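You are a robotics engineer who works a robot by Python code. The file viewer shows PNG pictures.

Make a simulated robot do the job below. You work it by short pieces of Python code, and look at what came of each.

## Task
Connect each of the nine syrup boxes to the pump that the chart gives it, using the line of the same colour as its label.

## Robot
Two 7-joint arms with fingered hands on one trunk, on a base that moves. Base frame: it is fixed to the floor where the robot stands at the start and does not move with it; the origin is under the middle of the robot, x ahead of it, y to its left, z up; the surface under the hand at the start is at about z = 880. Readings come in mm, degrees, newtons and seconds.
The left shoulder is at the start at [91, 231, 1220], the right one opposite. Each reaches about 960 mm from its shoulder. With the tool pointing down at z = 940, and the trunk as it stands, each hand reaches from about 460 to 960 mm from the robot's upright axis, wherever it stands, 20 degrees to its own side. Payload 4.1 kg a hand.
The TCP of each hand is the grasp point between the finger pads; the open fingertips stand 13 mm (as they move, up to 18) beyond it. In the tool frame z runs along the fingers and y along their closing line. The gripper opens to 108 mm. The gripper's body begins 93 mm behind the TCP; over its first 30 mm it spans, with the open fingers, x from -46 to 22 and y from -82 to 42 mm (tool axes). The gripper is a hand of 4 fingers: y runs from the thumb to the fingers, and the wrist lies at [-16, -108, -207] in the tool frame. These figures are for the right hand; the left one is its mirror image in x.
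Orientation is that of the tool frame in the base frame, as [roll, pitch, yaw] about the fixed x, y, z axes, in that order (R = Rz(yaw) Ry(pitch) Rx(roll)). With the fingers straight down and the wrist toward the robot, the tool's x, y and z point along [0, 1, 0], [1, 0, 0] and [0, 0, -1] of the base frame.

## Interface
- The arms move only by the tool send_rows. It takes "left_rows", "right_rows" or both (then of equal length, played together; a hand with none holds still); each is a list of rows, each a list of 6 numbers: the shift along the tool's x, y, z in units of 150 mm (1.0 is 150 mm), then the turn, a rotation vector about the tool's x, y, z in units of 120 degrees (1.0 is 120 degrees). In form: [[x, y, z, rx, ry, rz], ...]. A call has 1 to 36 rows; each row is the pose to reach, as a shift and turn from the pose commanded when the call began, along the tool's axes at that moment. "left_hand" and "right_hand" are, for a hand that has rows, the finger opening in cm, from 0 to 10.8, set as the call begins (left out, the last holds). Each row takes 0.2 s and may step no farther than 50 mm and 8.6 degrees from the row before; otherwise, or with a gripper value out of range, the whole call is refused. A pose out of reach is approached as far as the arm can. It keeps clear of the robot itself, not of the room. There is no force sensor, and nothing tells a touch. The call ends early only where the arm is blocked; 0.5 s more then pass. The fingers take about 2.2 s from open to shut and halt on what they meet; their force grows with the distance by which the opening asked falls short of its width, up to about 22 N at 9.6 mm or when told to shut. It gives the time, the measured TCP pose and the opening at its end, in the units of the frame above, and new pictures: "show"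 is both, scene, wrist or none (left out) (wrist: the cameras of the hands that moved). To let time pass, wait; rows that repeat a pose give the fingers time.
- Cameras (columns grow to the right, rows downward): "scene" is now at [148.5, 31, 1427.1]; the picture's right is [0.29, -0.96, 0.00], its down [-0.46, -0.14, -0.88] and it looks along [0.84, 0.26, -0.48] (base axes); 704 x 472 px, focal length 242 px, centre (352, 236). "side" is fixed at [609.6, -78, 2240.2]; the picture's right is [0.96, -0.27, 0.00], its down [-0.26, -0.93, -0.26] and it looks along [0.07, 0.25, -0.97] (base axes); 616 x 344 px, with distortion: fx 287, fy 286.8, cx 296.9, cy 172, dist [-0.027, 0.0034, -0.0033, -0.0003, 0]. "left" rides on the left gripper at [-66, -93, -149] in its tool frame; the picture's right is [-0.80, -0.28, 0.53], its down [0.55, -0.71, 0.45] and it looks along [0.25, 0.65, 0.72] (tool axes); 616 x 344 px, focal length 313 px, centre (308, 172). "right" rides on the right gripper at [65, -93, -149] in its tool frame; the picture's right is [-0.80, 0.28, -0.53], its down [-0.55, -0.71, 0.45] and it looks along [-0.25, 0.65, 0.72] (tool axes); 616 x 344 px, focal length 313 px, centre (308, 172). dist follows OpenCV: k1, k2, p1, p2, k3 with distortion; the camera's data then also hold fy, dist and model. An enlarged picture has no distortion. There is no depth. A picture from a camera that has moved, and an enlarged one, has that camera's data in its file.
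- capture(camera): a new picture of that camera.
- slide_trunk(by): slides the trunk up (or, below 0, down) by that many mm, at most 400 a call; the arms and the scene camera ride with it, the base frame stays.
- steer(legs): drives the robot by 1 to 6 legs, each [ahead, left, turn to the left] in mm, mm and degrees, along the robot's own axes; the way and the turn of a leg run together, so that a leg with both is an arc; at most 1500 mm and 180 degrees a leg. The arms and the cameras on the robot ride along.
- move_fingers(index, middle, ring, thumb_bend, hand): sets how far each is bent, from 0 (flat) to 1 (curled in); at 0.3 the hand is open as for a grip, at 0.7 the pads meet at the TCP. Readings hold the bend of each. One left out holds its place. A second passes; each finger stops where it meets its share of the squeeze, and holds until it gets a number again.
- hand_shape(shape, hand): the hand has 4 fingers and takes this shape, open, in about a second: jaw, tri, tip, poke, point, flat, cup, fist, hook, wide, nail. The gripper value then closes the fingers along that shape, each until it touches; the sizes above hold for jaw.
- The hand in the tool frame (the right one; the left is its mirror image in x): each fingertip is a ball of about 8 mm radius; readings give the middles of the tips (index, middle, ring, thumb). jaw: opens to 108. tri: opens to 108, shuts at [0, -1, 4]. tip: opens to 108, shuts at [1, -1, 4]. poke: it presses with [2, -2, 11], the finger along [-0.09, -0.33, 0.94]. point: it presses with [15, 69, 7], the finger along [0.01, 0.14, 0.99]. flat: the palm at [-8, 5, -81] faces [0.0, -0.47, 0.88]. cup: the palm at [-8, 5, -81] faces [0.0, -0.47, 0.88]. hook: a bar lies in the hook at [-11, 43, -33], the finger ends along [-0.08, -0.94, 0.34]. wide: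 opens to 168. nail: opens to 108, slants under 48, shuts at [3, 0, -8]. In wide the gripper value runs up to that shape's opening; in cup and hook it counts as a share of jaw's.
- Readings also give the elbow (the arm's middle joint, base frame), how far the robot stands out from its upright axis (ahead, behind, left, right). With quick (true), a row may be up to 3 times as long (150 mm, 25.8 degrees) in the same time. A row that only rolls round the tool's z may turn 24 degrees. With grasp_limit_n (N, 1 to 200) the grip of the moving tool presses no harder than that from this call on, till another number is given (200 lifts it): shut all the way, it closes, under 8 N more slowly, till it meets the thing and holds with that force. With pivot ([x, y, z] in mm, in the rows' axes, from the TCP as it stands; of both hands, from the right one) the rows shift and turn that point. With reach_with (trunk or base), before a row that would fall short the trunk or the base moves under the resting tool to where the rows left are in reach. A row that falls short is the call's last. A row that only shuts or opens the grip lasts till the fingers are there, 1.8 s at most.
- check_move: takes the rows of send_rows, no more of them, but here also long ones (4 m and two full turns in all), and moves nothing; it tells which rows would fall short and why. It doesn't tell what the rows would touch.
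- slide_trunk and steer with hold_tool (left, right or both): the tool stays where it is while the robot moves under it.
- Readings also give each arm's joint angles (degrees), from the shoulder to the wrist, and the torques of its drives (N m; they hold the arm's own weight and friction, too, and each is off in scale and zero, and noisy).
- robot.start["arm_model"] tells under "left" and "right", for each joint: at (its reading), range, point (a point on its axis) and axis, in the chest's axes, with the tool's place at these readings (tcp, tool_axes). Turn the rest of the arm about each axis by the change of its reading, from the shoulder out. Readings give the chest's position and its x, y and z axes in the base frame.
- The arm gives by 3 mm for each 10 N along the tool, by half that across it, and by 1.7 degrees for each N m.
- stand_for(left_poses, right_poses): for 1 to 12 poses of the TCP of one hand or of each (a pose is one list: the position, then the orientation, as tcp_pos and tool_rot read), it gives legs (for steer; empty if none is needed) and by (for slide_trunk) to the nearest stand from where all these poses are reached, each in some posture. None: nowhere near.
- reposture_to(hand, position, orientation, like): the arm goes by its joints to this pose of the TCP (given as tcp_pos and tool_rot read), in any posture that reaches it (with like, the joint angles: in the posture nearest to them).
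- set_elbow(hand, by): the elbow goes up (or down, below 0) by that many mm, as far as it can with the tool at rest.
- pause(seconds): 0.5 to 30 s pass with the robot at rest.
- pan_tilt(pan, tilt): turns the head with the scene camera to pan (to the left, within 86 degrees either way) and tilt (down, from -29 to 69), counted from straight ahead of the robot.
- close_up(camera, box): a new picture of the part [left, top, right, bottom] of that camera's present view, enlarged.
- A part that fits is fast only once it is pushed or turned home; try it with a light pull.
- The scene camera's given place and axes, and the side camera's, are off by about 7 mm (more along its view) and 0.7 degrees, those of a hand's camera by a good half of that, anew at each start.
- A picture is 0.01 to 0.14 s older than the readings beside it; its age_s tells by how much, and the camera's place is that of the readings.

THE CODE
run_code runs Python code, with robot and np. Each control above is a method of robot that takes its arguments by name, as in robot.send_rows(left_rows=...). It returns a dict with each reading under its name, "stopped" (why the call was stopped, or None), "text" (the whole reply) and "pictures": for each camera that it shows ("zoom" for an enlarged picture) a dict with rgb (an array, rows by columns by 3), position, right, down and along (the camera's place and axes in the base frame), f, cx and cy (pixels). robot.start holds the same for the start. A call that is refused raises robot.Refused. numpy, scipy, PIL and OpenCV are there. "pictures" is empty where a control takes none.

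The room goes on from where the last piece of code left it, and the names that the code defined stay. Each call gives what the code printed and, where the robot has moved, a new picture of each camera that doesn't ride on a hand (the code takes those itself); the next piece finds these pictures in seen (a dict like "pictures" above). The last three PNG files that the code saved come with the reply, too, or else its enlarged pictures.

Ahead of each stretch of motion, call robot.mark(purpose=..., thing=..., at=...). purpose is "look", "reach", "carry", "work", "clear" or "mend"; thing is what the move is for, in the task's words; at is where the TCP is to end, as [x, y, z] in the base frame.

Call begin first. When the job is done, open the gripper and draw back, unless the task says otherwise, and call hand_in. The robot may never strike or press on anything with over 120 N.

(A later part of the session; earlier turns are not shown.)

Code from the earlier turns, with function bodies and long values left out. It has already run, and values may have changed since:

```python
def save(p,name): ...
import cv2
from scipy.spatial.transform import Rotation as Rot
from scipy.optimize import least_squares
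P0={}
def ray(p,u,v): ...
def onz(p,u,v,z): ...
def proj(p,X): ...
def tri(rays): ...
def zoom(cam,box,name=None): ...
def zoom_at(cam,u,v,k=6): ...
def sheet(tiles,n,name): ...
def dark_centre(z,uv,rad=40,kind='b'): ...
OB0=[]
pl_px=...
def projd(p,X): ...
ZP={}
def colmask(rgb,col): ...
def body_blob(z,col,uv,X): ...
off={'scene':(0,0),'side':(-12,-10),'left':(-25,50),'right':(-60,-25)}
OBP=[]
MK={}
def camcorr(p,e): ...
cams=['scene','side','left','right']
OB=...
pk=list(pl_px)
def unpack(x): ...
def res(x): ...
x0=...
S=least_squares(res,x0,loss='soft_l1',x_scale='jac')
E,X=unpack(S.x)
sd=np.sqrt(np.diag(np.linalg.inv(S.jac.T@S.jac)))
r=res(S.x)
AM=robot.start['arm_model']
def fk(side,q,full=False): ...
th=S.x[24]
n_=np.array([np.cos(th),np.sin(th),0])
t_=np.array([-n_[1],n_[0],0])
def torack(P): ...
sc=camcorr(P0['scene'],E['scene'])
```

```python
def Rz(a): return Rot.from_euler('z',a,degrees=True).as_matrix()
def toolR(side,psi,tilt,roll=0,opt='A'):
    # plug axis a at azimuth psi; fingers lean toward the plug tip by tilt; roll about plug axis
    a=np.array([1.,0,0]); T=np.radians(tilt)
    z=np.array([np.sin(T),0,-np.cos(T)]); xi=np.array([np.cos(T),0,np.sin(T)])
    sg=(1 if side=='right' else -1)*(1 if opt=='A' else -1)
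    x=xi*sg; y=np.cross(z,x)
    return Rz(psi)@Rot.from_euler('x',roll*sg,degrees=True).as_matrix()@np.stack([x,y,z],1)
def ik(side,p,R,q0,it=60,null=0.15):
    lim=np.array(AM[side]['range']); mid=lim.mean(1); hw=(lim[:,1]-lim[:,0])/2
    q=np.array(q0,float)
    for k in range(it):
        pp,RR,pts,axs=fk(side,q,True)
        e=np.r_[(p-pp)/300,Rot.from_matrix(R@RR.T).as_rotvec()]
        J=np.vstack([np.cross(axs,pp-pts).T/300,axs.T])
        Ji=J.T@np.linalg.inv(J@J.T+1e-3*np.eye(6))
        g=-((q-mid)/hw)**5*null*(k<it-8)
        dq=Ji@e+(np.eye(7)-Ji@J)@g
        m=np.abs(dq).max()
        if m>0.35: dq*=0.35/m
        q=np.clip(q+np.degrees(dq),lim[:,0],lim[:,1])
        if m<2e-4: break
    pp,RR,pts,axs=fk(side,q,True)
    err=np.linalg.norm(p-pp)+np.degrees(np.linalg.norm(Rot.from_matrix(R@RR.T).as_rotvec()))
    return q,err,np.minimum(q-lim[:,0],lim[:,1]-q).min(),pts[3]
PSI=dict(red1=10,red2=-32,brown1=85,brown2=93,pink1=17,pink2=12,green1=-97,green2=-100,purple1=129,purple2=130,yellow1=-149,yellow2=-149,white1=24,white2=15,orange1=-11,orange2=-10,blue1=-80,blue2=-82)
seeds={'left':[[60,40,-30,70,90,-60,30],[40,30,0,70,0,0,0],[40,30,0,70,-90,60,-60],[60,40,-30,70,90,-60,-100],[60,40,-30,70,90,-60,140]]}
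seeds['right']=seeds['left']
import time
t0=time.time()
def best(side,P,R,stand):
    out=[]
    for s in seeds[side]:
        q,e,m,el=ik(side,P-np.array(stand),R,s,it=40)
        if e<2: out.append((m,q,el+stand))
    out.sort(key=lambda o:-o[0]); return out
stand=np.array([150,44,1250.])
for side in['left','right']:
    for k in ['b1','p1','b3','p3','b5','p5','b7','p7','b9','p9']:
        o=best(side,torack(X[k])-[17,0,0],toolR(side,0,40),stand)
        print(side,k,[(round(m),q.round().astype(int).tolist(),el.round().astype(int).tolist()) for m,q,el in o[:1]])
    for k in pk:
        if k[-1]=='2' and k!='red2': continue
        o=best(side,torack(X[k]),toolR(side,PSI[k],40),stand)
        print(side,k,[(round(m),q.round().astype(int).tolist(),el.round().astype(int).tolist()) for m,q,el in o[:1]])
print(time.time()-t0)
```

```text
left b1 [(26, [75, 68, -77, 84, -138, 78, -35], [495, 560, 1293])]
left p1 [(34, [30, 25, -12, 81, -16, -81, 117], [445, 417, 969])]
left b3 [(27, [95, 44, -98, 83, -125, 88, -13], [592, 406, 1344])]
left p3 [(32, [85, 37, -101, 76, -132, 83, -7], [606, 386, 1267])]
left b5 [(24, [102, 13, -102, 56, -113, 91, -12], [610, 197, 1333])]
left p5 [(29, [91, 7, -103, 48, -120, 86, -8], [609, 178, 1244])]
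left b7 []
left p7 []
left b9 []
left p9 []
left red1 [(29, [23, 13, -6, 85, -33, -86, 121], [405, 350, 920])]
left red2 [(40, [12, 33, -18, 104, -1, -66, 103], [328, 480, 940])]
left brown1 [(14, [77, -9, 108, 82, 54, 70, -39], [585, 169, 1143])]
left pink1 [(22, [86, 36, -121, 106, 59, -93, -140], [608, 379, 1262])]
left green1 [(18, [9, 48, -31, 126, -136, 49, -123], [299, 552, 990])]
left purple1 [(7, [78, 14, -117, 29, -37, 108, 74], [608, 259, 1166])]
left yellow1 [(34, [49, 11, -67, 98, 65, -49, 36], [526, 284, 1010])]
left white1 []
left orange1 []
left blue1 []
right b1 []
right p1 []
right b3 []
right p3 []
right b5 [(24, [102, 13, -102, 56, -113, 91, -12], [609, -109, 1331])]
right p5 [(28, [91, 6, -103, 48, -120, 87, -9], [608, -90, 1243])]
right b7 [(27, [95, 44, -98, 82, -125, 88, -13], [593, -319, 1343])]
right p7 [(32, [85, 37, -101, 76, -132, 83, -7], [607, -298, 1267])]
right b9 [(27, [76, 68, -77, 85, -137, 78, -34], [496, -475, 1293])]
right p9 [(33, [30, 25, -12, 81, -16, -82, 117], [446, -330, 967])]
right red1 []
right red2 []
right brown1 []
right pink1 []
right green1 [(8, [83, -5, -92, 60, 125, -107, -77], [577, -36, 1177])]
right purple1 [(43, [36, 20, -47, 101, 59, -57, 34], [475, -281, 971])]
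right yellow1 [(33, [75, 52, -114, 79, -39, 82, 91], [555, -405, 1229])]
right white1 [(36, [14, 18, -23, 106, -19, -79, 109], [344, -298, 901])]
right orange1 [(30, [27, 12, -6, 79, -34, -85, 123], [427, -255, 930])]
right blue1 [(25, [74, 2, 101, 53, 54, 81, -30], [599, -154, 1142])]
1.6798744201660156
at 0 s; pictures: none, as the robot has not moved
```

```python
def ik2(side,p,R,q0,it=50,elz=-230):
    # local IK with joint-limit and elbow-height preference (chest frame)
    lim=np.array(AM[side]['range']); mid=lim.mean(1); hw=(lim[:,1]-lim[:,0])/2
    q=np.array(q0,float)
    for k in range(it):
        pp,RR,pts,axs=fk(side,q,True)
        e=np.r_[(p-pp)/300,Rot.from_matrix(R@RR.T).as_rotvec()]
        J=np.vstack([np.cross(axs,pp-pts).T/300,axs.T])
        Ji=J.T@np.linalg.inv(J@J.T+1e-3*np.eye(6))
        g=-((q-mid)/hw)**5*0.15
        if pts[3][2]<elz: g[:3]+=np.cross(axs[:3],pts[3]-pts[:3])[:,2]/380*min((elz-pts[3][2])/150,0.3)
        dq=Ji@e+(np.eye(7)-Ji@J)@g*(k<it-6)
        m=np.abs(dq).max()
        if m>0.3: dq*=0.3/m
        q=np.clip(q+np.degrees(dq),lim[:,0],lim[:,1])
        if m<2e-4: break
    pp,RR,pts,axs=fk(side,q,True)
    err=np.linalg.norm(p-pp)+np.degrees(np.linalg.norm(Rot.from_matrix(R@RR.T).as_rotvec()))
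    return q,err,np.minimum(q-lim[:,0],lim[:,1]-q).min(),pts[3]
for stand in [np.array([180,44,1280.])]:
  for roll in [0,20,40,60]:
    print('roll',roll)
    for k in ['b3','p3','b4','p4','b5','p5','p6','b7','p7','b9','p9']:
        q,e,m,el=ik2('right',torack(X[k])-[17,0,0]-stand,toolR('right',0,40,roll),[45,30,-30,85,20,-70,100])
        print('  ',k,round(e),round(m),q.round().astype(int).tolist(),(el+stand).round().astype(int).tolist())
  for k in ['white1','white2','orange1','orange2','pink1','pink2','purple1','purple2','brown1']:
        q,e,m,el=ik2('right',torack(X[k])-stand,toolR('right',PSI[k],40),[45,30,-30,85,20,-70,100])
        print('  ',k,round(e),round(m),q.round().astype(int).tolist(),(el+stand).round().astype(int).tolist())
sd_=camcorr(P0['side'],E['side'])
print(onz(sd_,245,268,250),onz(sd_,245,268,400),onz(sd_,166,240,1200),onz(sd_,166,240,1000))
```

```text
roll 0
   b3 72 0 [101, -23, -121, 23, 89, -92, 172] [541, 77, 1263]
   p3 138 0 [91, -21, -129, 26, 88, -87, 172] [556, 47, 1212]
   b4 0 1 [67, -22, -33, 41, -24, -107, 149] [539, 24, 1133]
   p4 0 1 [64, -22, -51, 26, -8, -95, 163] [527, 28, 1117]
   b5 0 5 [51, -18, -21, 64, -45, -106, 129] [520, -26, 1057]
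   p5 0 9 [45, -14, -33, 55, -36, -99, 144] [506, -55, 1025]
   p6 0 9 [42, 9, -48, 77, -15, -106, 148] [531, -196, 1012]
   b7 0 4 [41, 13, -28, 92, -22, -111, 124] [532, -236, 1017]
   p7 0 12 [40, 25, -50, 88, -6, -103, 150] [521, -303, 1025]
   b9 0 18 [33, 37, -18, 96, -4, -97, 120] [480, -394, 1041]
   p9 0 31 [28, 41, -34, 89, -2, -84, 138] [449, -420, 1037]
roll 20
   b3 19 0 [84, -23, -51, 26, 18, -93, 171] [545, 60, 1213]
   p3 32 0 [90, -23, -119, 27, 83, -73, 172] [543, 61, 1207]
   b4 0 2 [59, -21, -25, 58, -23, -104, 150] [532, 3, 1097]
   p4 0 3 [51, -20, -31, 49, -22, -92, 158] [510, -9, 1060]
   b5 0 6 [48, -17, -16, 76, -32, -105, 133] [516, -38, 1045]
   p5 0 14 [40, -9, -30, 70, -23, -96, 148] [499, -88, 1005]
   p6 0 14 [41, 15, -45, 88, 1, -101, 158] [528, -243, 1013]
   b7 0 4 [41, 20, -25, 100, 1, -111, 137] [533, -278, 1028]
   p7 0 16 [37, 30, -43, 96, 9, -96, 156] [506, -339, 1027]
   b9 0 18 [33, 37, -9, 98, 14, -97, 123] [480, -400, 1045]
   p9 0 35 [26, 43, -24, 92, 16, -80, 137] [438, -432, 1039]
roll 40
   b3 6 0 [66, -23, -27, 50, -5, -92, 168] [537, 28, 1133]
   p3 24 0 [60, -23, -33, 38, -7, -77, 172] [522, 20, 1101]
   b4 0 4 [52, -19, -20, 72, -15, -100, 153] [520, -17, 1065]
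   p4 0 4 [43, -19, -23, 64, -18, -86, 156] [487, -27, 1025]
   b5 0 7 [45, -16, -11, 86, -19, -103, 138] [509, -51, 1030]
   p5 0 8 [35, -15, -15, 79, -19, -88, 142] [467, -69, 987]
   p6 0 16 [34, 14, -32, 94, 7, -92, 156] [494, -245, 985]
   b7 0 11 [39, 27, -22, 106, 23, -104, 151] [521, -329, 1036]
   p7 0 11 [33, 34, -36, 100, 23, -85, 161] [484, -371, 1027]
   b9 0 21 [32, 40, -2, 96, 34, -94, 129] [471, -422, 1057]
   p9 0 37 [25, 44, -15, 90, 35, -75, 135] [429, -441, 1042]
roll 60
   b3 2 0 [55, -23, -21, 64, -4, -85, 168] [516, 9, 1083]
   p3 6 0 [47, -23, -24, 54, -7, -69, 169] [492, 0, 1049]
   b4 0 4 [46, -19, -14, 82, -6, -93, 155] [501, -28, 1037]
   p4 5 0 [36, -23, -11, 73, -13, -77, 149] [455, -19, 1005]
   b5 0 4 [42, -19, 0, 93, -8, -99, 138] [491, -41, 1020]
   p5 0 2 [32, -21, 1, 85, -11, -82, 134] [444, -38, 987]
   p6 0 24 [28, 1, -9, 95, 10, -87, 142] [457, -182, 955]
   b7 0 13 [35, 32, -17, 107, 40, -92, 159] [496, -368, 1036]
   p7 0 10 [29, 38, -31, 100, 39, -71, 162] [460, -400, 1028]
   b9 0 28 [30, 45, 1, 92, 56, -87, 134] [454, -451, 1074]
   p9 0 42 [24, 44, -8, 85, 55, -71, 130] [425, -448, 1046]
   white1 0 26 [24, 46, -57, 111, -8, -83, 146] [415, -441, 1033]
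   white2 0 24 [23, 46, -51, 106, -6, -84, 148] [410, -444, 1033]
   orange1 0 17 [29, 39, -44, 89, -3, -96, 155] [452, -404, 1026]
   orange2 0 21 [24, 44, -39, 91, -3, -90, 151] [421, -434, 1030]
   pink1 76 0 [58, -23, -74, 35, 1, -95, 167] [501, 24, 1079]
   pink2 35 0 [51, -23, -62, 40, -15, -98, 163] [485, 14, 1054]
   purple1 0 40 [44, 30, -67, 104, 56, -39, 48] [533, -328, 1049]
   purple2 0 33 [41, 35, -68, 111, 53, -38, 50] [515, -360, 1049]
   brown1 190 0 [63, -23, -81, 36, 3, -49, 132] [511, 30, 1098]
[242.025 -95.797 250.   ] [269.698 -94.368 400.   ] [ 166.691   80.553 1200.   ] [  81.65  110.79 1000.  ]
at 0 s; pictures: none, as the robot has not moved
```

```python
for stand in [np.array([150,44,1250.])]:
 for seed in [[95,44,-98,83,-125,88,-13]]:
  for roll in [0,20,40,60]:
    print('roll',roll)
    for k in ['b3','p3','b4','p4','b5','p5','p6','b7','p7','b9','p9']:
        q,e,m,el=ik2('right',torack(X[k])-[17,0,0]-stand,toolR('right',0,40,roll),seed)
        print('  ',k,round(e),round(m),q.round().astype(int).tolist(),(el+stand).round().astype(int).tolist())
  for k in ['white1','white2','orange1','orange2','pink1','pink2','purple1','purple2','brown1']:
        q,e,m,el=ik2('right',torack(X[k])-stand,toolR('right',PSI[k],40),seed)
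        print('  ',k,round(e),round(m),q.round().astype(int).tolist(),(el+stand).round().astype(int).tolist())
```

```text
roll 0
   b3 107 0 [101, -23, -28, 2, -164, 92, -33] [509, 82, 1280]
   p3 136 0 [82, -20, -33, 19, -164, 96, -24] [535, 36, 1181]
   b4 0 14 [103, -9, -102, 24, -110, 91, -24] [562, 16, 1284]
   p4 35 0 [89, -23, -73, 2, -148, 79, -29] [511, 69, 1196]
   b5 0 27 [105, 12, -108, 55, -106, 88, -11] [604, -98, 1345]
   p5 0 28 [94, 5, -109, 47, -114, 84, -7] [606, -81, 1253]
   p6 0 34 [93, 21, -111, 65, -118, 81, -2] [622, -181, 1282]
   b7 0 33 [101, 42, -108, 82, -118, 82, -10] [593, -299, 1372]
   p7 0 36 [91, 35, -111, 75, -125, 78, -3] [612, -277, 1293]
   b9 0 34 [90, 67, -100, 83, -130, 70, -27] [508, -453, 1346]
   p9 0 28 [81, 59, -104, 78, -136, 64, -16] [537, -432, 1284]
roll 20
   b3 45 0 [93, -17, -32, 19, -164, 90, -24] [543, 41, 1246]
   p3 65 0 [90, -23, -30, 2, -164, 74, -21] [520, 65, 1220]
   b4 0 29 [103, 6, -98, 44, -103, 80, -8] [597, -63, 1321]
   p4 0 22 [92, -1, -100, 36, -110, 74, -6] [591, -44, 1237]
   b5 0 38 [102, 23, -100, 65, -106, 77, -3] [614, -173, 1351]
   p5 0 40 [92, 17, -103, 60, -113, 72, 2] [620, -156, 1270]
   p6 0 45 [90, 32, -102, 73, -119, 70, 2] [616, -258, 1282]
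   b7 0 43 [94, 52, -97, 84, -115, 72, -11] [569, -369, 1351]
   p7 0 41 [85, 46, -99, 80, -123, 66, -3] [587, -351, 1282]
   b9 0 50 [82, 73, -89, 79, -114, 59, -36] [476, -487, 1327]
   p9 0 42 [73, 67, -91, 74, -122, 51, -27] [498, -474, 1269]
roll 40
   b3 0 19 [100, -4, -88, 29, -101, 69, -7] [578, -12, 1286]
   p3 0 11 [89, -12, -88, 16, -108, 61, -10] [555, 16, 1205]
   b4 0 40 [99, 17, -91, 58, -103, 68, 2] [616, -139, 1319]
   p4 0 34 [89, 11, -95, 52, -110, 61, 5] [615, -122, 1243]
   b5 0 49 [95, 33, -91, 73, -107, 66, 2] [613, -248, 1329]
   p5 0 49 [87, 27, -95, 69, -115, 59, 7] [620, -231, 1257]
   p6 0 46 [82, 41, -92, 78, -118, 57, 2] [596, -330, 1256]
   b7 0 55 [85, 60, -85, 85, -107, 60, -14] [540, -424, 1316]
   p7 0 47 [76, 54, -88, 81, -117, 52, -9] [553, -411, 1251]
   b9 0 65 [73, 76, -81, 72, -91, 50, -49] [452, -509, 1302]
   p9 0 64 [64, 70, -83, 67, -95, 39, -47] [469, -498, 1244]
roll 60
   b3 0 31 [95, 8, -85, 47, -102, 55, 6] [609, -91, 1279]
   p3 0 24 [85, 1, -89, 39, -107, 46, 5] [597, -71, 1205]
   b4 0 48 [91, 25, -84, 67, -106, 54, 9] [621, -208, 1289]
   p4 0 43 [83, 20, -89, 61, -113, 46, 12] [619, -190, 1219]
   b5 0 58 [86, 40, -82, 79, -106, 53, 4] [602, -312, 1285]
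   p5 0 49 [78, 35, -86, 73, -115, 45, 7] [604, -296, 1217]
   p6 0 53 [71, 48, -82, 78, -111, 42, -4] [566, -384, 1213]
   b7 0 61 [74, 64, -77, 83, -94, 47, -22] [510, -462, 1276]
   p7 0 65 [65, 58, -79, 77, -99, 37, -22] [519, -448, 1213]
   b9 0 63 [63, 76, -74, 65, -65, 47, -66] [437, -520, 1266]
   p9 0 57 [53, 69, -72, 59, -63, 38, -74] [447, -508, 1197]
   white1 0 10 [80, 54, -106, 105, -154, 73, -4] [555, -407, 1266]
   white2 0 14 [79, 56, -106, 100, -150, 72, -4] [546, -421, 1268]
   orange1 0 32 [81, 51, -109, 78, -132, 75, -1] [566, -391, 1263]
   orange2 0 27 [78, 58, -107, 81, -137, 71, -4] [536, -434, 1263]
   pink1 64 0 [88, -23, -99, 18, -127, 81, -19] [510, 64, 1180]
   pink2 0 3 [90, -20, -105, 29, -120, 84, -12] [524, 52, 1190]
   purple1 0 23 [96, 24, -124, 81, -125, -16, -80] [621, -204, 1300]
   purple2 0 25 [93, 30, -122, 89, -123, -12, -88] [617, -244, 1296]
   brown1 258 0 [88, -23, -92, 10, -126, 33, -69] [510, 65, 1181]
at 0 s; pictures: none, as the robot has not moved
```

```python
robot.mark(purpose='reach',thing='stand square to the rack, for the syrup lines',at=[590,225,1438])
r=robot.steer(legs=[[134,60,16.7]])
print(r['text'])
R1=r
r=robot.pan_tilt(pan=0,tilt=36)
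print(r['text'])
ST=r
```

```text
time_s: 2.1
left_tcp_pos: [496.8, 621.2, 1474.0]
left_tool_rot: [-179.8, 0.1, 106.6]
left_opening: 107.7
left_shape: jaw
left_bend: [0.3, 0.3, 0.3, 0.3]
left_fingertips: [[-9.6, 61.0, 3.9], [10.5, 62.5, 4.2], [28.5, 61.6, -0.1], [7.5, -60.9, 2.0]]
left_joint angles: [106.5, 82.8, -39.0, 92.9, 95.6, -115.4, 38.1]
left_joint torques: [14.74, -0.87, 6.8, -1.67, -1.33, 0.83, 0.03]
left_elbow: [216.7, 663.0, 1390.9]
right_tcp_pos: [589.0, 223.3, 1438.8]
right_tool_rot: [-180.0, 0.1, 106.6]
right_opening: 107.8
right_shape: jaw
right_bend: [0.3, 0.3, 0.3, 0.3]
right_fingertips: [[8.8, 61.2, 3.6], [-10.3, 61.6, 4.3], [-28.1, 62.2, 0.3], [-6.9, -61.2, 1.8]]
right_joint angles: [139.0, 50.4, -73.8, 101.9, 108.1, -96.4, 83.8]
right_joint torques: [15.9, 4.39, 7.24, -5.71, -1.69, 0.18, 0.0]
right_elbow: [503.4, -149.9, 1530.7]
trunk travel left (down, up): [-700.0, 240.0]
robot x, y, heading: [126.1, 83.0, 16.6]
stands out: [594.0, 289.0, 615.0, 385.0]
chest position: [126.7, 81.3, 1192.9]
chest axes: [[0.9584, 0.2855, -0.0033], [-0.2855, 0.9584, -0.0014], [0.0028, 0.0023, 1.0]]
head pan, tilt: [17.1, 28.4]
time_s: 3.3
left_tcp_pos: [497.7, 622.8, 1473.2]
left_tool_rot: [-179.8, 0.1, 106.6]
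left_opening: 107.7
left_shape: jaw
left_bend: [0.3, 0.3, 0.3, 0.3]
left_fingertips: [[-9.6, 61.0, 3.9], [10.5, 62.5, 4.2], [28.5, 61.6, -0.1], [7.5, -60.9, 2.0]]
left_joint angles: [106.4, 82.9, -39.0, 92.8, 95.5, -115.4, 38.0]
left_joint torques: [14.86, -1.04, 6.92, -1.74, -1.33, 0.8, 0.07]
left_elbow: [216.7, 663.0, 1390.9]
right_tcp_pos: [589.5, 224.2, 1439.5]
right_tool_rot: [-180.0, 0.1, 106.6]
right_opening: 107.8
right_shape: jaw
right_bend: [0.3, 0.3, 0.3, 0.3]
right_fingertips: [[8.8, 61.2, 3.6], [-10.3, 61.6, 4.3], [-28.1, 62.2, 0.3], [-6.9, -61.2, 1.8]]
right_joint angles: [139.0, 50.3, -73.8, 101.8, 108.1, -96.4, 83.8]
right_joint torques: [16.0, 4.69, 7.12, -5.57, -1.72, 0.21, -0.04]
right_elbow: [502.5, -149.4, 1530.5]
trunk travel left (down, up): [-700.0, 240.0]
robot x, y, heading: [126.1, 82.8, 16.6]
stands out: [595.0, 289.0, 615.0, 384.0]
chest position: [126.5, 81.3, 1192.9]
chest axes: [[0.9584, 0.2854, -0.0033], [-0.2854, 0.9584, -0.0016], [0.0027, 0.0025, 1.0]]
head pan, tilt: [-0.1, 36.0]
at 3 s; pictures: scene, side
```

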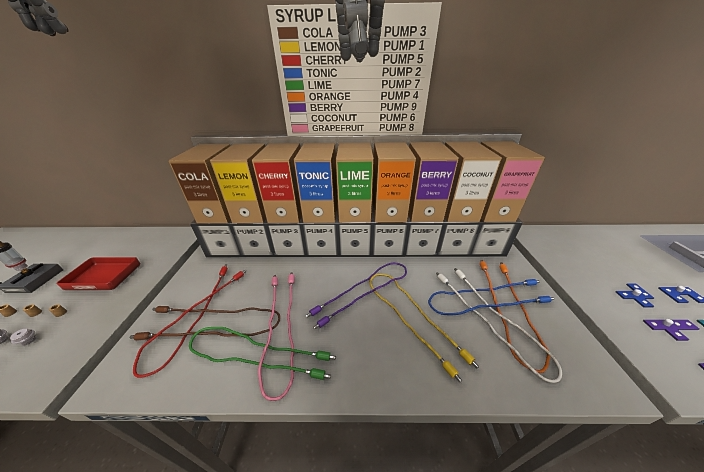

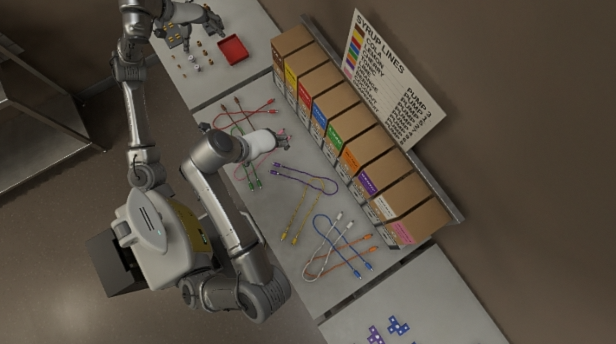

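```python
def rackaxes(th): 
    n=np.array([np.cos(th),np.sin(th),0]); return n,np.array([-n[1],n[0],0])
EZ=np.array([0,0,1.])
def rectify(zc,C,half=26,res_=0.25):
    g=np.arange(-half,half+1e-6,res_)
    Pp=C[None,None]-g[None,:,None]*t_[None,None]-g[:,None,None]*EZ[None,None]
    uv=proj(zc,Pp)-0.5
    return cv2.remap(zc['rgb'],uv[...,0].astype(np.float32),uv[...,1].astype(np.float32),cv2.INTER_LINEAR,borderMode=cv2.BORDER_CONSTANT),g
def find_socket(zc,C,kind,search=9,Rr=None):
    im,g=rectify(zc,C,half=30); G=cv2.GaussianBlur(im.astype(np.float32).mean(2),(0,0),1.2)
    Rr=Rr or RD[kind]
    ang=np.linspace(0,2*np.pi,72,endpoint=False); cs,sn=np.cos(ang),np.sin(ang)
    k=int((Rr+2.5)/0.25); yy,xx=np.mgrid[-k:k+1,-k:k+1]*0.25; rr=np.hypot(xx,yy)
    if kind=='b': T=((rr>Rr-2.5)&(rr<Rr-1))*1.0-((rr>Rr-0.5)&(rr<Rr+0.5))*1.5-(rr<4.5)*1.5+((rr>6)&(rr<7.5))*1.5
    else: T=((rr>Rr+0.5)&(rr<Rr+2))*1.0-((rr>Rr-2)&(rr<Rr-0.5))*1.0
    T=T.astype(np.float32); M=(T!=0); T[M]-=T[M].mean()
    cc=cv2.filter2D(G,-1,T); c0=len(g)//2; s=int(search/0.25)
    w=cc[c0-s:c0+s+1,c0-s:c0+s+1]; iy,ix=np.unravel_index(w.argmax(),w.shape); c=np.array([ix-s,iy-s])*0.25
    rs=np.arange(Rr-2.5,Rr+2.5,0.1)
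    for it in range(2):
        px=(c[0]+rs[None]*cs[:,None])/0.25+c0; py=(c[1]+rs[None]*sn[:,None])/0.25+c0
        pr=cv2.remap(G,px.astype(np.float32),py.astype(np.float32),cv2.INTER_LINEAR)
        if kind=='b': j=pr.argmin(1); st=pr[:,0]-pr.min(1)
        else: gr=np.gradient(pr,axis=1); j=gr.argmax(1); st=pr[:,-1]-pr[:,0]
        ok=(st>15)&(j>1)&(j<len(rs)-2)
        if ok.sum()<24: return None
        Q=c+rs[j][:,None]*np.c_[cs,sn]; Q=Q[ok]
        s_=least_squares(lambda x:np.hypot(*(Q-x[:2]).T)-x[2],[*c,Rr],loss='cauchy',f_scale=0.2); c=s_.x[:2]
    inl=(np.abs(s_.fun)<0.45).sum()
    Pw=C-c[0]*t_-c[1]*EZ
    return dict(P=Pw,uv=proj(zc,Pw),r=s_.x[2],inl=inl,im=im,c=c)
RD={'b':16.3,'p':13.8}
VIEWS=[]
def observe(cam,plugs=(),socks=None,tiles=None,minin=45):
    p=robot.capture(camera=cam)['pictures'][cam]; pc=camcorr(p,E[cam]); H,W=p['rgb'].shape[:2]; out=[]
    for k in list(socks if socks is not None else [a+str(i) for a in 'bp' for i in range(1,10)])+list(plugs):
        dep=(X[k]-pc['position'])@pc['along']
        if dep<50: continue
        uv=projd(pc,X[k])
        if not(8<uv[0]<W-8 and 8<uv[1]<H-8): continue
        z=zoom_at(cam,*uv,k=min(6,max(1.5,dep/100))); zc=camcorr(z,E[cam])
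        if len(k)==2:
            if abs(ray(pc,*uv)[1]@n_)<0.25: continue
            f=find_socket(zc,X[k],k[0])
            if f is None or f['inl']<minin or abs(f['r']-RD[k[0]])>1: continue
            out.append((k,{a:b for a,b in z.items() if a!='rgb'},f['uv'],f['r'],f['inl']))
            if tiles is not None:
                im=f['im'].copy(); cv2.circle(im,tuple(int(v) for v in (f['c']*4+120.5)),int(f['r']*4),(0,255,0),1); cv2.putText(im,cam[0]+k,(2,24),0,0.9,(255,0,0),2); tiles.append(cv2.resize(im,(120,120)))
        else:
            b=body_blob(z,k[:-1],proj(zc,X[k]),X[k])
            if b is None or np.hypot(*(b[0]-proj(zc,X[k])))*dep/z['f']>9: continue
            out.append((k,{a:b for a,b in z.items() if a!='rgb'},b[0],0,0))
    return p,out
VIEWS=[]
for c in cams:
    VIEWS.append((c,[(k,z,uv,0,0) for cc,k,z,uv in OB if cc==c]))
tiles=[];P1={}
for c in ['scene','left','right']:
    P1[c],o=observe(c,plugs=pk,tiles=tiles); VIEWS.append((c,o)); print(c,[(k,round(r,1),i) for k,z,uv,r,i in o])
sheet(tiles,9,'a.png'); save(P1['left'],'b.png'); save(P1['right'],'c.png')
```

```text
scene [('b1', np.float64(15.8), np.int64(72)), ('b2', np.float64(15.8), np.int64(72)), ('b3', np.float64(15.8), np.int64(72)), ('b4', np.float64(15.8), np.int64(72)), ('b5', np.float64(15.8), np.int64(72)), ('b6', np.float64(15.8), np.int64(72)), ('b7', np.float64(15.8), np.int64(72)), ('b8', np.float64(15.8), np.int64(72)), ('b9', np.float64(15.8), np.int64(72)), ('p1', np.float64(14.4), np.int64(72)), ('p2', np.float64(14.5), np.int64(71)), ('p3', np.float64(14.4), np.int64(66)), ('p4', np.float64(14.3), np.int64(71)), ('p5', np.float64(14.4), np.int64(70)), ('p6', np.float64(14.3), np.int64(72)), ('p7', np.float64(14.3), np.int64(72)), ('p8', np.float64(14.3), np.int64(72)), ('p9',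 np.float64(14.4), np.int64(71)), ('red1', 0, 0), ('red2', 0, 0), ('brown1', 0, 0), ('brown2', 0, 0), ('pink1', 0, 0), ('pink2', 0, 0), ('green1', 0, 0), ('green2', 0, 0), ('purple1', 0, 0), ('purple2', 0, 0), ('yellow1', 0, 0), ('yellow2', 0, 0), ('white1', 0, 0), ('white2', 0, 0), ('orange1', 0, 0), ('orange2', 0, 0), ('blue1', 0, 0), ('blue2', 0, 0)]
left [('b1', np.float64(15.8), np.int64(72)), ('b2', np.float64(15.8), np.int64(72)), ('b3', np.float64(15.8), np.int64(72)), ('b4', np.float64(15.8), np.int64(72)), ('b5', np.float64(15.8), np.int64(72)), ('p1', np.float64(14.4), np.int64(70)), ('p2', np.float64(14.5), np.int64(72)), ('p3', np.float64(14.5), np.int64(69)), ('p4', np.float64(14.4), np.int64(72)), ('p5', np.float64(14.4), np.int64(70)), ('red1', 0, 0), ('red2', 0, 0), ('brown1', 0, 0), ('pink1', 0, 0), ('pink2', 0, 0)]
right [('b1', np.float64(15.8), np.int64(72)), ('b2', np.float64(15.8), np.int64(72)), ('b3', np.float64(15.8), np.int64(72)), ('b4', np.float64(15.8), np.int64(72)), ('b5', np.float64(15.8), np.int64(72)), ('b6', np.float64(15.8), np.int64(72)), ('p1', np.float64(14.4), np.int64(71)), ('p2', np.float64(14.4), np.int64(70)), ('p3', np.float64(14.4), np.int64(64)), ('p4', np.float64(14.3), np.int64(72)), ('p5', np.float64(14.3), np.int64(72)), ('p6', np.float64(14.3), np.int64(72)), ('p7', np.float64(14.3), np.int64(72)), ('red1', 0, 0), ('red2', 0, 0), ('pink1', 0, 0), ('pink2', 0, 0), ('purple1', 0, 0), ('purple2', 0, 0)]
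at 3 s; pictures: a.png, b.png, c.png
```

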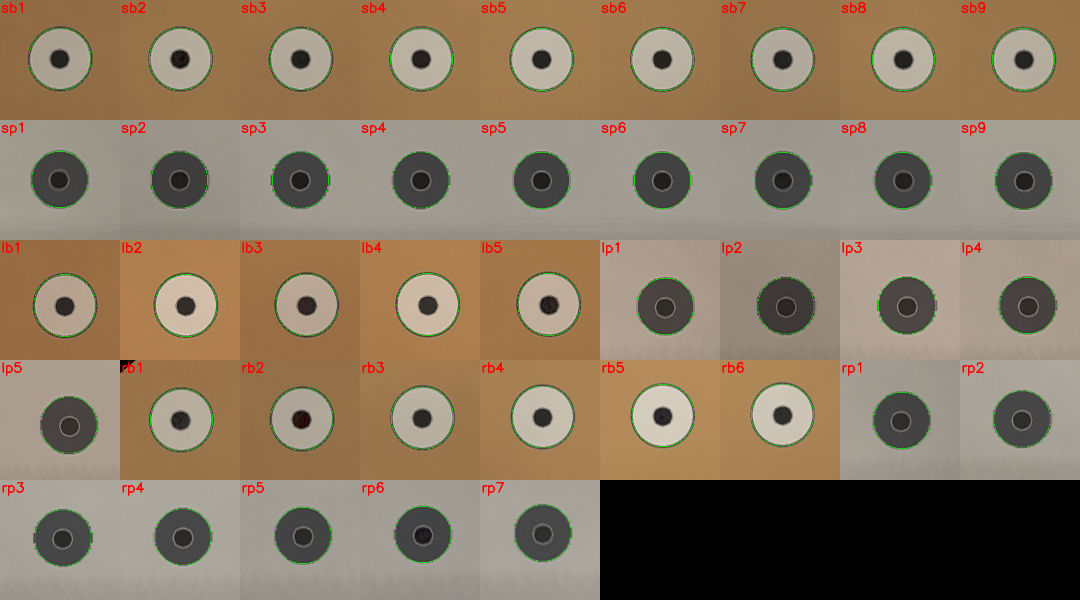

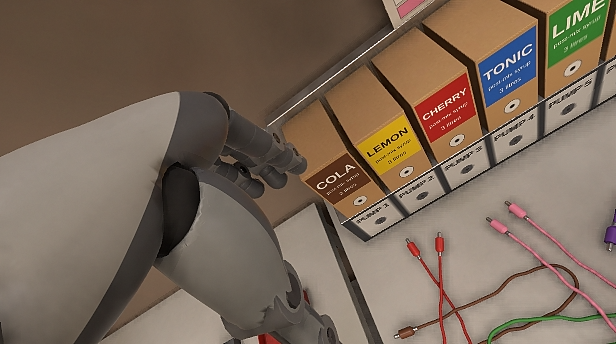

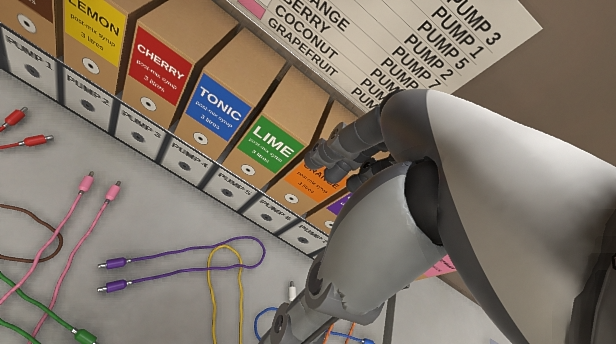

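```python
RD={'b':15.8,'p':14.4}
def pack_views():
    out=[]
    for c,o in VIEWS:
        if not o: continue
        out.append((c,[k for k,*_ in o],np.array([z['position'] for k,z,*_ in o]),np.array([np.stack([z['right'],z['down'],z['along']],1) for k,z,*_ in o]),
            np.array([[z['f'],z['cx'],z['cy']] for k,z,*_ in o]),np.array([uv for k,z,uv,*_ in o])))
    return out
XB=S.x.copy()
def BA(verbose=True):
    global XB,E,X,n_,t_,th,ZPL,VE
    V=pack_views(); nb=len(XB)
    def rs(x):
        E_,X_=unpack(x[:nb]); r=[]
        for j,(c,ks,pos,R,K,uv) in enumerate(V):
            e=E_[c]+x[nb+6*j:nb+6*j+6]
            pos2=pos+R@e[:3]; R2=R@Rot.from_rotvec(np.radians(e[3:])).as_matrix()
            q=np.einsum('ni,nij->nj',np.array([X_[k] for k in ks])-pos2,R2)
            d=K[:,1:]+K[:,:1]*q[:,:2]/q[:,2:]-uv
            sig=np.array([0.2 if len(k)==2 else 0.7 for k in ks])*K[:,0]/q[:,2]+0.2
            r.append((d/sig[:,None]).ravel())
        for c in cams:
            s=1 if c in('scene','side') else 0.55
            r.append(np.r_[E_[c][:3]/(np.array([4,4,7])*s),E_[c][3:]/(0.45*s)])
        r.append((x[nb:].reshape(-1,6)/np.array([.7,.7,.7,.07,.07,.07])).ravel())
        return np.concatenate(r)
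    s=least_squares(rs,np.r_[XB,np.zeros(6*len(V))],loss='soft_l1',f_scale=2,x_scale='jac',max_nfev=30)
    XB=s.x[:nb]; E,X=unpack(XB); th=XB[24]; n_,t_=rackaxes(th); ZPL=XB[31]; VE=s.x[nb:].reshape(-1,6)
    if verbose:
        sd=np.sqrt(np.diag(np.linalg.inv(s.jac.T@s.jac)))
        for i,c in enumerate(cams): print(c,E[c],sd[6*i:6*i+6].round(2))
        print('th',np.degrees(th),'d,l0,pitch,zb,zp,dp,zpl',XB[25:32],sd[25:32]); print('rms',np.sqrt(np.mean(s.fun**2))); print(VE.round(2))
BA()
```

```text
scene [-2.025 -6.883 -6.819  0.288 -0.948  0.207] [1.7  2.11 2.36 0.12 0.14 0.09]
side [-2.02  -2.951  4.116  0.157 -0.164 -0.064] [3.63 3.39 3.43 0.15 0.18 0.17]
left [ 1.024 -0.748  6.062  0.265  0.303 -0.258] [1.63 1.55 2.46 0.13 0.12 0.12]
right [ 0.677  0.944  0.225 -0.351  0.411 -0.469] [1.59 1.59 2.42 0.14 0.11 0.13]
th 16.698070248304546 d,l0,pitch,zb,zp,dp,zpl [ 922.453   43.653  111.939 1055.179  935.305   -1.394  887.156] [3.213 1.871 0.42  3.161 3.493 0.276 3.593]
rms 0.5317712832841827
[[ 0.09 -0.32 -0.24 -0.   -0.    0.01]
 [-0.06 -0.08  0.04  0.   -0.   -0.  ]
 [ 0.37  0.02  0.1   0.02  0.05 -0.03]
 [ 0.31 -0.24 -0.37  0.03  0.04 -0.07]
 [-0.15  0.16  0.18  0.01 -0.01 -0.01]
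 [-0.26 -0.1   0.06 -0.   -0.02  0.01]
 [-0.24  0.34  0.38 -0.06 -0.01  0.03]]
at 3 s; pictures: none, as the robot has not moved
```

```python
robot.mark(purpose='reach',thing='white line plug (coconut)',at=X['white1'].round().tolist())
r=robot.hand_shape(shape='tip',hand='right'); ST=r
print({k:v for k,v in r.items() if k.startswith('right')})
save(robot.capture(camera='right')['pictures']['right'],'a.png')
zoom('scene',[280,0,440,107],'b.png'); zoom('side',[220,105,323,163],'c.png');
```

```text
{'right_tcp_pos': [589.3, 223.8, 1439.6], 'right_tool_rot': [-180.0, 0.1, 106.6], 'right_opening': 99.9, 'right_shape': 'tip', 'right_bend': [0.31, 0.92, 0.92, 0.31], 'right_fingertips': [[0.8, 61.2, 3.3], [-9.8, -4.1, -48.2], [-26.9, -8.9, -54.6], [-6.9, -61.2, 1.8]], 'right_joint angles': [139.0, 50.3, -73.8, 101.8, 108.1, -96.4, 83.8], 'right_joint torques': [15.5, 4.34, 6.95, -6.41, -1.68, 0.28, -0.07], 'right_elbow': [502.5, -149.4, 1530.5]}
at 5 s; pictures: scene, side, a.png, b.png, c.png
```

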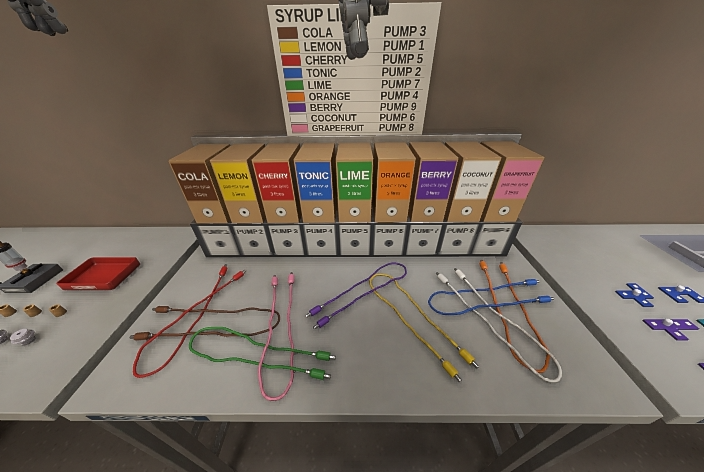

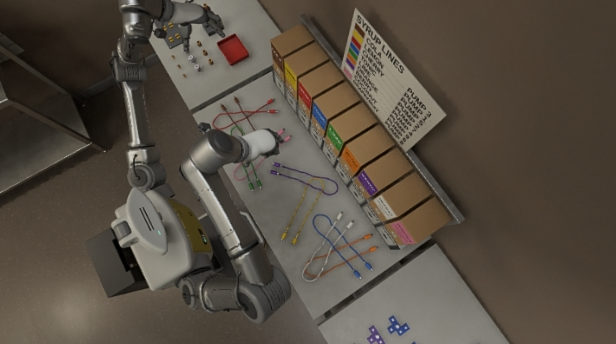

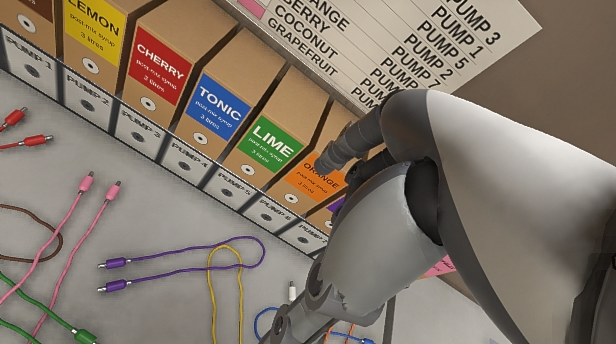

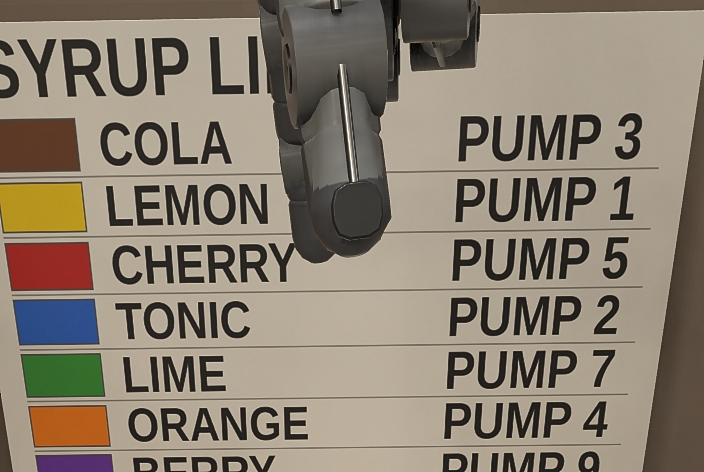

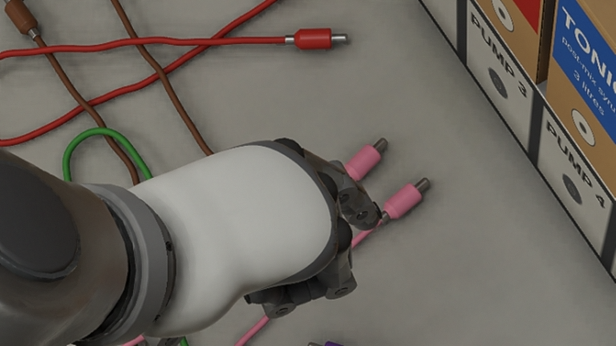

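```python
from scipy.spatial.transform import Slerp
TILT=45
def pose(side,r=None):
    r=r or ST
    return np.array(r[side+'_tcp_pos'],float),Rot.from_euler('xyz',r[side+'_tool_rot'],degrees=True).as_matrix()
def rpy(R): return Rot.from_matrix(R).as_euler('xyz',degrees=True)
def RK(u,v,z): return n_*u+t_*v+EZ*z
def WR(side,psi,roll=0,tilt=None): return Rz(np.degrees(th))@toolR(side,psi,tilt or TILT,roll)
def chest(r=None):
    r=r or ST
    A=np.array(r['chest axes']).T; U,_,V=np.linalg.svd(A); return np.array(r['chest position']),U@V
def ikw(side,P,R,seed,**k):
    c,A=chest(); q,e,m,el=ik2(side,A.T@(P-c),A.T@R,seed,**k); return q,e,m,A@el+c
def fkw(side,q):
    c,A=chest(); p,R,pts,_=fk(side,q,True); return A@p+c,A@R,pts@A.T+c
def mkpath(p0,R0,wps,blend=0.45):
    # wps: (pos,R,step_mm); corners are rounded
    Ps=[p0]+[w[0] for w in wps]; Rs=[R0]+[w[1] for w in wps]; st=[w[2] for w in wps]; n=len(wps)
    sl=Slerp(np.arange(n+1),Rot.from_matrix(np.array(Rs))); L=[max(np.linalg.norm(Ps[i+1]-Ps[i]),1e-6) for i in range(n)]
    s=np.linspace(0,n,n*200+1); P=np.array([np.interp(s,np.arange(n+1),np.array(Ps)[:,j]) for j in range(3)]).T
    for i in range(1,n):
        b=blend*min(L[i-1],L[i]); s0,s1=i-b/L[i-1],i+b/L[i]
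        A=Ps[i]+(Ps[i-1]-Ps[i])*b/L[i-1]; B=Ps[i]+(Ps[i+1]-Ps[i])*b/L[i]
        m=(s>s0)&(s<s1); u=np.interp(s[m],[s0,i,s1],[0,.5,1])[:,None]
        P[m]=(1-u)**2*A+2*u*(1-u)*Ps[i]+u*u*B
    Q=sl(s); dp=np.linalg.norm(np.diff(P,axis=0),axis=1); da=np.degrees((Q[:-1].inv()*Q[1:]).magnitude())
    stp=np.array(st,float)[np.minimum(s[:-1].astype(int),n-1)]
    c=np.r_[0,np.cumsum(np.maximum(dp/stp,da/7.8)+1e-9)]
    T=c[-1]
    if T>3:
        N=int(np.ceil(T+1)); w=np.ones(N); w[0]=w[-1]=0.5
    else:
        N=max(int(np.ceil(T-1e-3)),1); w=np.ones(N)
    cc=np.cumsum(w)/w.sum()*T; ss=np.clip(np.interp(cc,c,s),0,n)
    return [(np.array([np.interp(x,s,P[:,j]) for j in range(3)]),sl(x).as_matrix()) for x in ss]
def torows(p0,R0,path):
    return [np.r_[R0.T@(p-p0)/150,np.degrees(Rot.from_matrix(R0.T@R).as_rotvec())/120].tolist() for p,R in path]
CMD={}
def brief(side,r):
    p,R=pose(side,r); print(side,'t',r['time_s'],'rack',torack(p).round(1),'open',r[side+'_opening'],'q',np.round(r[side+'_joint angles']).astype(int).tolist(),'elbow',torack(np.array(r[side+'_elbow'])).round(),'stopped',r['stopped'])
    if side in CMD: print('   meas-cmd',torack(p-CMD[side][0]).round(1),np.degrees(Rot.from_matrix(R@CMD[side][1].T).as_rotvec()).round(2))
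def move(side,wps,hand=None,check=False,hold=0,**kw):
    global ST
    p0,R0=CMD.get(side) or pose(side)
    path=mkpath(p0,R0,wps); path+=[path[-1]]*hold
    if check:
        r=robot.check_move(**{side+'_rows':torows(p0,R0,path)[:36]}); print(len(path),r['text'][:600]); return r
    while path:
        seg,path=path[:36],path[36:]
        a={side+'_rows':torows(p0,R0,seg)}
        if hand is not None: a[side+'_hand']=hand; hand=None
        r=robot.send_rows(**a,**kw); ST=r; p0,R0=seg[-1]; CMD[side]=(p0,R0)
        if r['stopped']: print(r['text']); CMD[side]=pose(side); break
    brief(side,r); return r
Rg=WR('right',24); Ph=RK(690,-235,1080)
q0=np.array(ST['right_joint angles'])
qh,e,m,el=ikw('right',Ph,Rg,[85,54,-106,105,-140,73,-4]); print(qh,e,m,torack(el))
for roll,psi in[(30,24),(30,10)]:
    print(ikw('right',Ph,WR('right',psi,roll),[85,54,-106,105,-140,73,-4]))
for s in np.linspace(0,1,11):
    p,R,pts=fkw('right',q0+(qh-q0)*s); print(torack(p).round(),torack(pts[5]).round())
print(ikw('right',X['white1'],Rg,qh))
```

```text
[ 100.993   80.679  -93.128  138.744 -132.283   86.921  -13.902] 1.6619903993645877e-06 5.2556162077170825 [ 426.523 -495.72  1349.718]
(array([  89.174,   93.673,  -82.435,  127.722, -108.124,   59.985,  -25.971]), np.float64(0.00013307772242612955), np.float64(16.277635338840653), array([ 491.843, -417.979, 1323.858]))
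(array([  93.34 ,   87.96 ,  -83.79 ,  130.37 , -112.302,   72.711,   -5.658]), np.float64(0.0001241977727614853), np.float64(13.62995965997925), array([ 520.914, -391.998, 1330.909]))
[ 623.   43. 1441.] [ 515.   27. 1648.]
[ 699.   61. 1487.] [ 527.    3. 1633.]
[ 730.   80. 1538.] [ 530.  -19. 1610.]
[ 715.  103. 1566.] [ 528.  -37. 1577.]
[ 670.  127. 1549.] [ 523.  -54. 1534.]
[ 619.  139. 1478.] [ 517.  -72. 1483.]
[ 584.  123. 1367.] [ 512.  -92. 1427.]
[ 579.   69. 1244.] [ 507. -115. 1369.]
[ 605.  -19. 1140.] [ 504. -142. 1312.]
[ 649. -127. 1083.] [ 503. -171. 1260.]
[ 690. -235. 1080.] [ 502. -200. 1215.]
(array([  82.592,   59.032, -101.879,  111.968, -153.984,   75.678,   -4.689]), np.float64(7.540934704840671e-07), np.float64(10.016147741860578), array([ 634.721, -258.947, 1236.186]))
at 5 s; pictures: none, as the robot has not moved
```

```python
Ph=RK(735,-250,1000)
qh,e,m,el=ikw('right',Ph,Rg,[85,60,-100,115,-140,75,-4]); print(qh,e,m,torack(el))
robot.mark(purpose='reach',thing='white line plug (coconut)',at=X['white1'].round().tolist())
r=robot.reposture_to(hand='right',position=Ph.tolist(),orientation=rpy(Rg).tolist(),like=qh.tolist()); ST=r
CMD['right']=(Ph,Rg); brief('right',r)
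tiles=[]
p,o=observe('right',plugs=pk,tiles=tiles); VIEWS.append(('right',o)); print([(k,round(r_,1),i) for k,z,uv,r_,i in o])
save(p,'a.png')
if tiles: sheet(tiles,9,'b.png')
```

```text
[  87.328   76.046  -92.645  130.943 -144.976   82.381  -13.016] 1.174732154112903e-06 13.056722518119301 [ 455.818 -495.154 1293.643]
right t 10.5 rack [ 735.9 -249.   999.3] open 99.8 q [85, 77, -90, 132, -145, 84, -14] elbow [ 452. -499. 1286.] stopped None
   meas-cmd [ 0.9  1.  -0.7] [-0.01  0.12 -0.03]
[('b7', np.float64(15.4), np.int64(52)), ('b8', np.float64(15.3), np.int64(72)), ('b9', np.float64(15.3), np.int64(46)), ('p7', np.float64(13.9), np.int64(72)), ('p8', np.float64(13.9), np.int64(71)), ('p9', np.float64(14.0), np.int64(72)), ('white1', 0, 0), ('white2', 0, 0), ('orange1', 0, 0)]
at 11 s; pictures: scene, side, a.png, b.png
```

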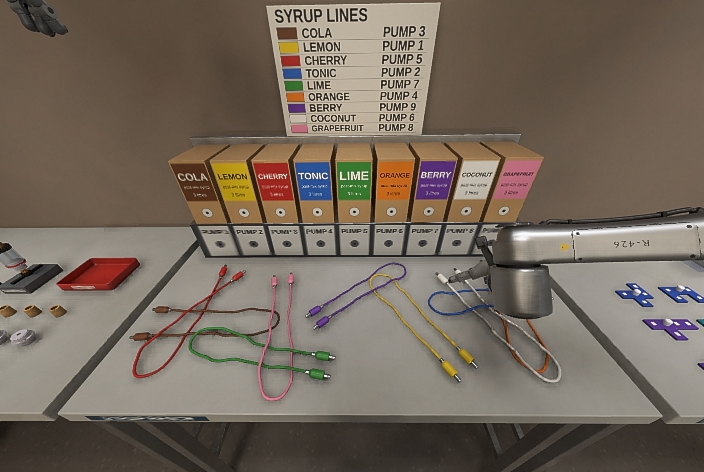

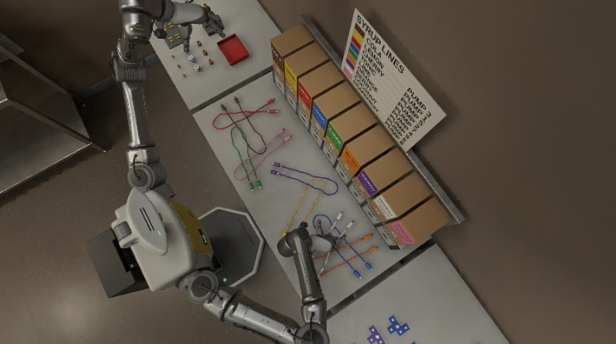

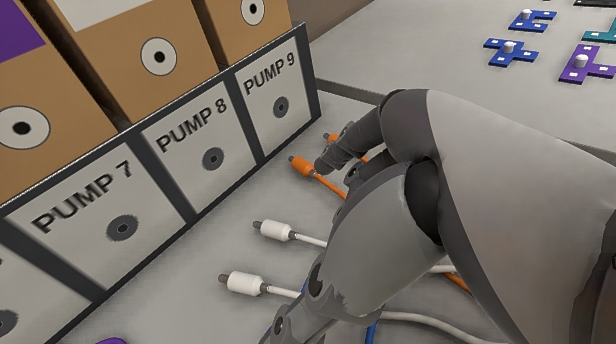

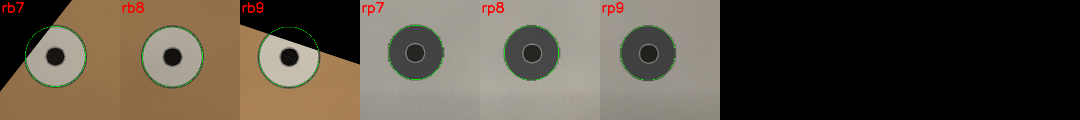

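```python
BA()
for c,o in VIEWS[4:]:
    print(c,[(k,round(float(r_),2)) for k,z,uv,r_,i in o if len(k)==2][:9])
tiles=[]
p,o=observe('right',plugs=pk,tiles=tiles); print([(k,round(float(r_),2),int(i)) for k,z,uv,r_,i in o])
for k,z,uv,*_ in o: print(k,z['f'],(proj(camcorr(z,E['right']),X[k])-uv).round(1))
```

```text
scene [-1.015 -8.391 -5.634  0.362 -1.021  0.159] [1.38 1.67 2.01 0.11 0.1  0.08]
side [-1.62  -3.478  1.478  0.208 -0.061 -0.179] [3.55 3.39 2.3  0.15 0.17 0.13]
left [-0.108 -2.182  6.13   0.29   0.197 -0.335] [1.36 1.31 2.09 0.12 0.09 0.09]
right [ 2.334 -0.718  0.722 -0.242  0.413 -0.515] [1.09 0.98 2.22 0.09 0.09 0.1 ]
th 16.788273772378652 d,l0,pitch,zb,zp,dp,zpl [ 926.157   42.292  112.162 1055.995  935.865   -1.191  887.413] [1.771 1.52  0.191 2.016 2.128 0.221 2.189]
rms 0.5329175688776066
[[ 0.21 -0.25 -0.19 -0.01 -0.    0.02]
 [-0.05 -0.1   0.01  0.   -0.   -0.  ]
 [ 0.32 -0.04  0.18  0.02  0.03 -0.02]
 [ 0.13 -0.38 -0.23  0.05  0.02 -0.05]
 [-0.24  0.07  0.13  0.02 -0.01 -0.01]
 [-0.33 -0.16 -0.02  0.   -0.02  0.  ]
 [-0.31  0.27  0.36 -0.05 -0.01  0.04]
 [ 0.4   0.03 -0.1  -0.01  0.01 -0.02]]
scene [('b1', 15.79), ('b2', 15.79), ('b3', 15.79), ('b4', 15.82), ('b5', 15.8), ('b6', 15.79), ('b7', 15.79), ('b8', 15.81), ('b9', 15.81)]
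left [('b1', 15.82), ('b2', 15.81), ('b3', 15.8), ('b4', 15.81), ('b5', 15.8), ('p1', 14.41), ('p2', 14.5), ('p3', 14.52), ('p4', 14.36)]
right [('b1', 15.82), ('b2', 15.8), ('b3', 15.79), ('b4', 15.78), ('b5', 15.77), ('b6', 15.76), ('p1', 14.38), ('p2', 14.45), ('p3', 14.44)]
right [('b7', 15.38), ('b8', 15.35), ('b9', 15.31), ('p7', 13.94), ('p8', 13.89), ('p9', 13.97)]
[('b7', 15.62, 53), ('b8', 15.61, 72), ('b9', 15.61, 47), ('p7', 14.16, 71), ('p8', 14.12, 69), ('p9', 14.2, 72), ('white1', 0.0, 0), ('white2', 0.0, 0), ('orange1', 0.0, 0)]
b7 685.8 [1.1 0.3]
b8 847.9 [0.7 0.6]
b9 1006.3 [0.6 0.7]
p7 936.3 [0.9 0.7]
p8 1108.1 [1.7 0.1]
p9 1266.8 [1.5 0.2]
white1 912.5 [ 2.4 -0.3]
white2 1025.5 [ 2.  -0.1]
orange1 1220.4 [2.5 0.4]
at 14 s; pictures: 248_zoom.png, 249_zoom.png, 250_zoom.png
```

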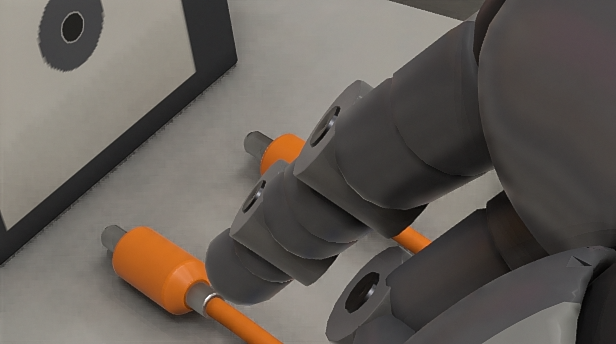

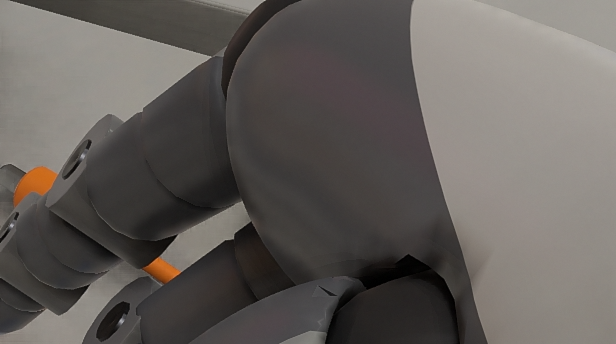

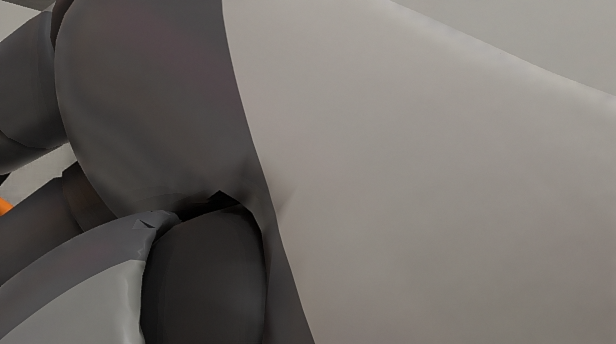

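```python
def topview(zc,C,psi,half=(45,20),res_=0.125):
    a=Rz(psi)@n_; b=np.cross(EZ,a)
    gx=np.arange(-half[0],half[0],res_); gy=np.arange(-half[1],half[1],res_)
    Pp=C[None,None]+gx[None,:,None]*a-gy[:,None,None]*b
    uv=proj(zc,Pp)-0.5
    im=cv2.remap(zc['rgb'],uv[...,0].astype(np.float32),uv[...,1].astype(np.float32),cv2.INTER_CUBIC)
    for x in range(-40,45,10):
        i=int((x+half[0])/res_); im[:12,i]=(255,0,0); im[-12:,i]=(255,0,0)
    for y in (-10,0,10):
        i=int((y+half[1])/res_); im[i,:12]=(255,0,0); im[i,-12:]=(255,0,0)
    return im
t=[]
for c,k in [('left','green1'),('left','purple1'),('right','yellow1'),('right','blue2')]:
    z=ZP[c,k][0]; t.append(topview(camcorr(z,E[c]),X[k],PSI[k])); d=X[k]-z['position']; d/=np.linalg.norm(d); print(k,d@(Rz(PSI[k])@n_),d[2])
sheet(t,2,'a.png')
```

```text
green1 0.11776188281108316 -0.9867896399615876
purple1 -0.22604257804020483 -0.9633858813485403
yellow1 -0.08714880673431366 -0.9461353329047097
blue2 0.539368971842423 -0.7860090968682859
at 14 s; pictures: a.png
```

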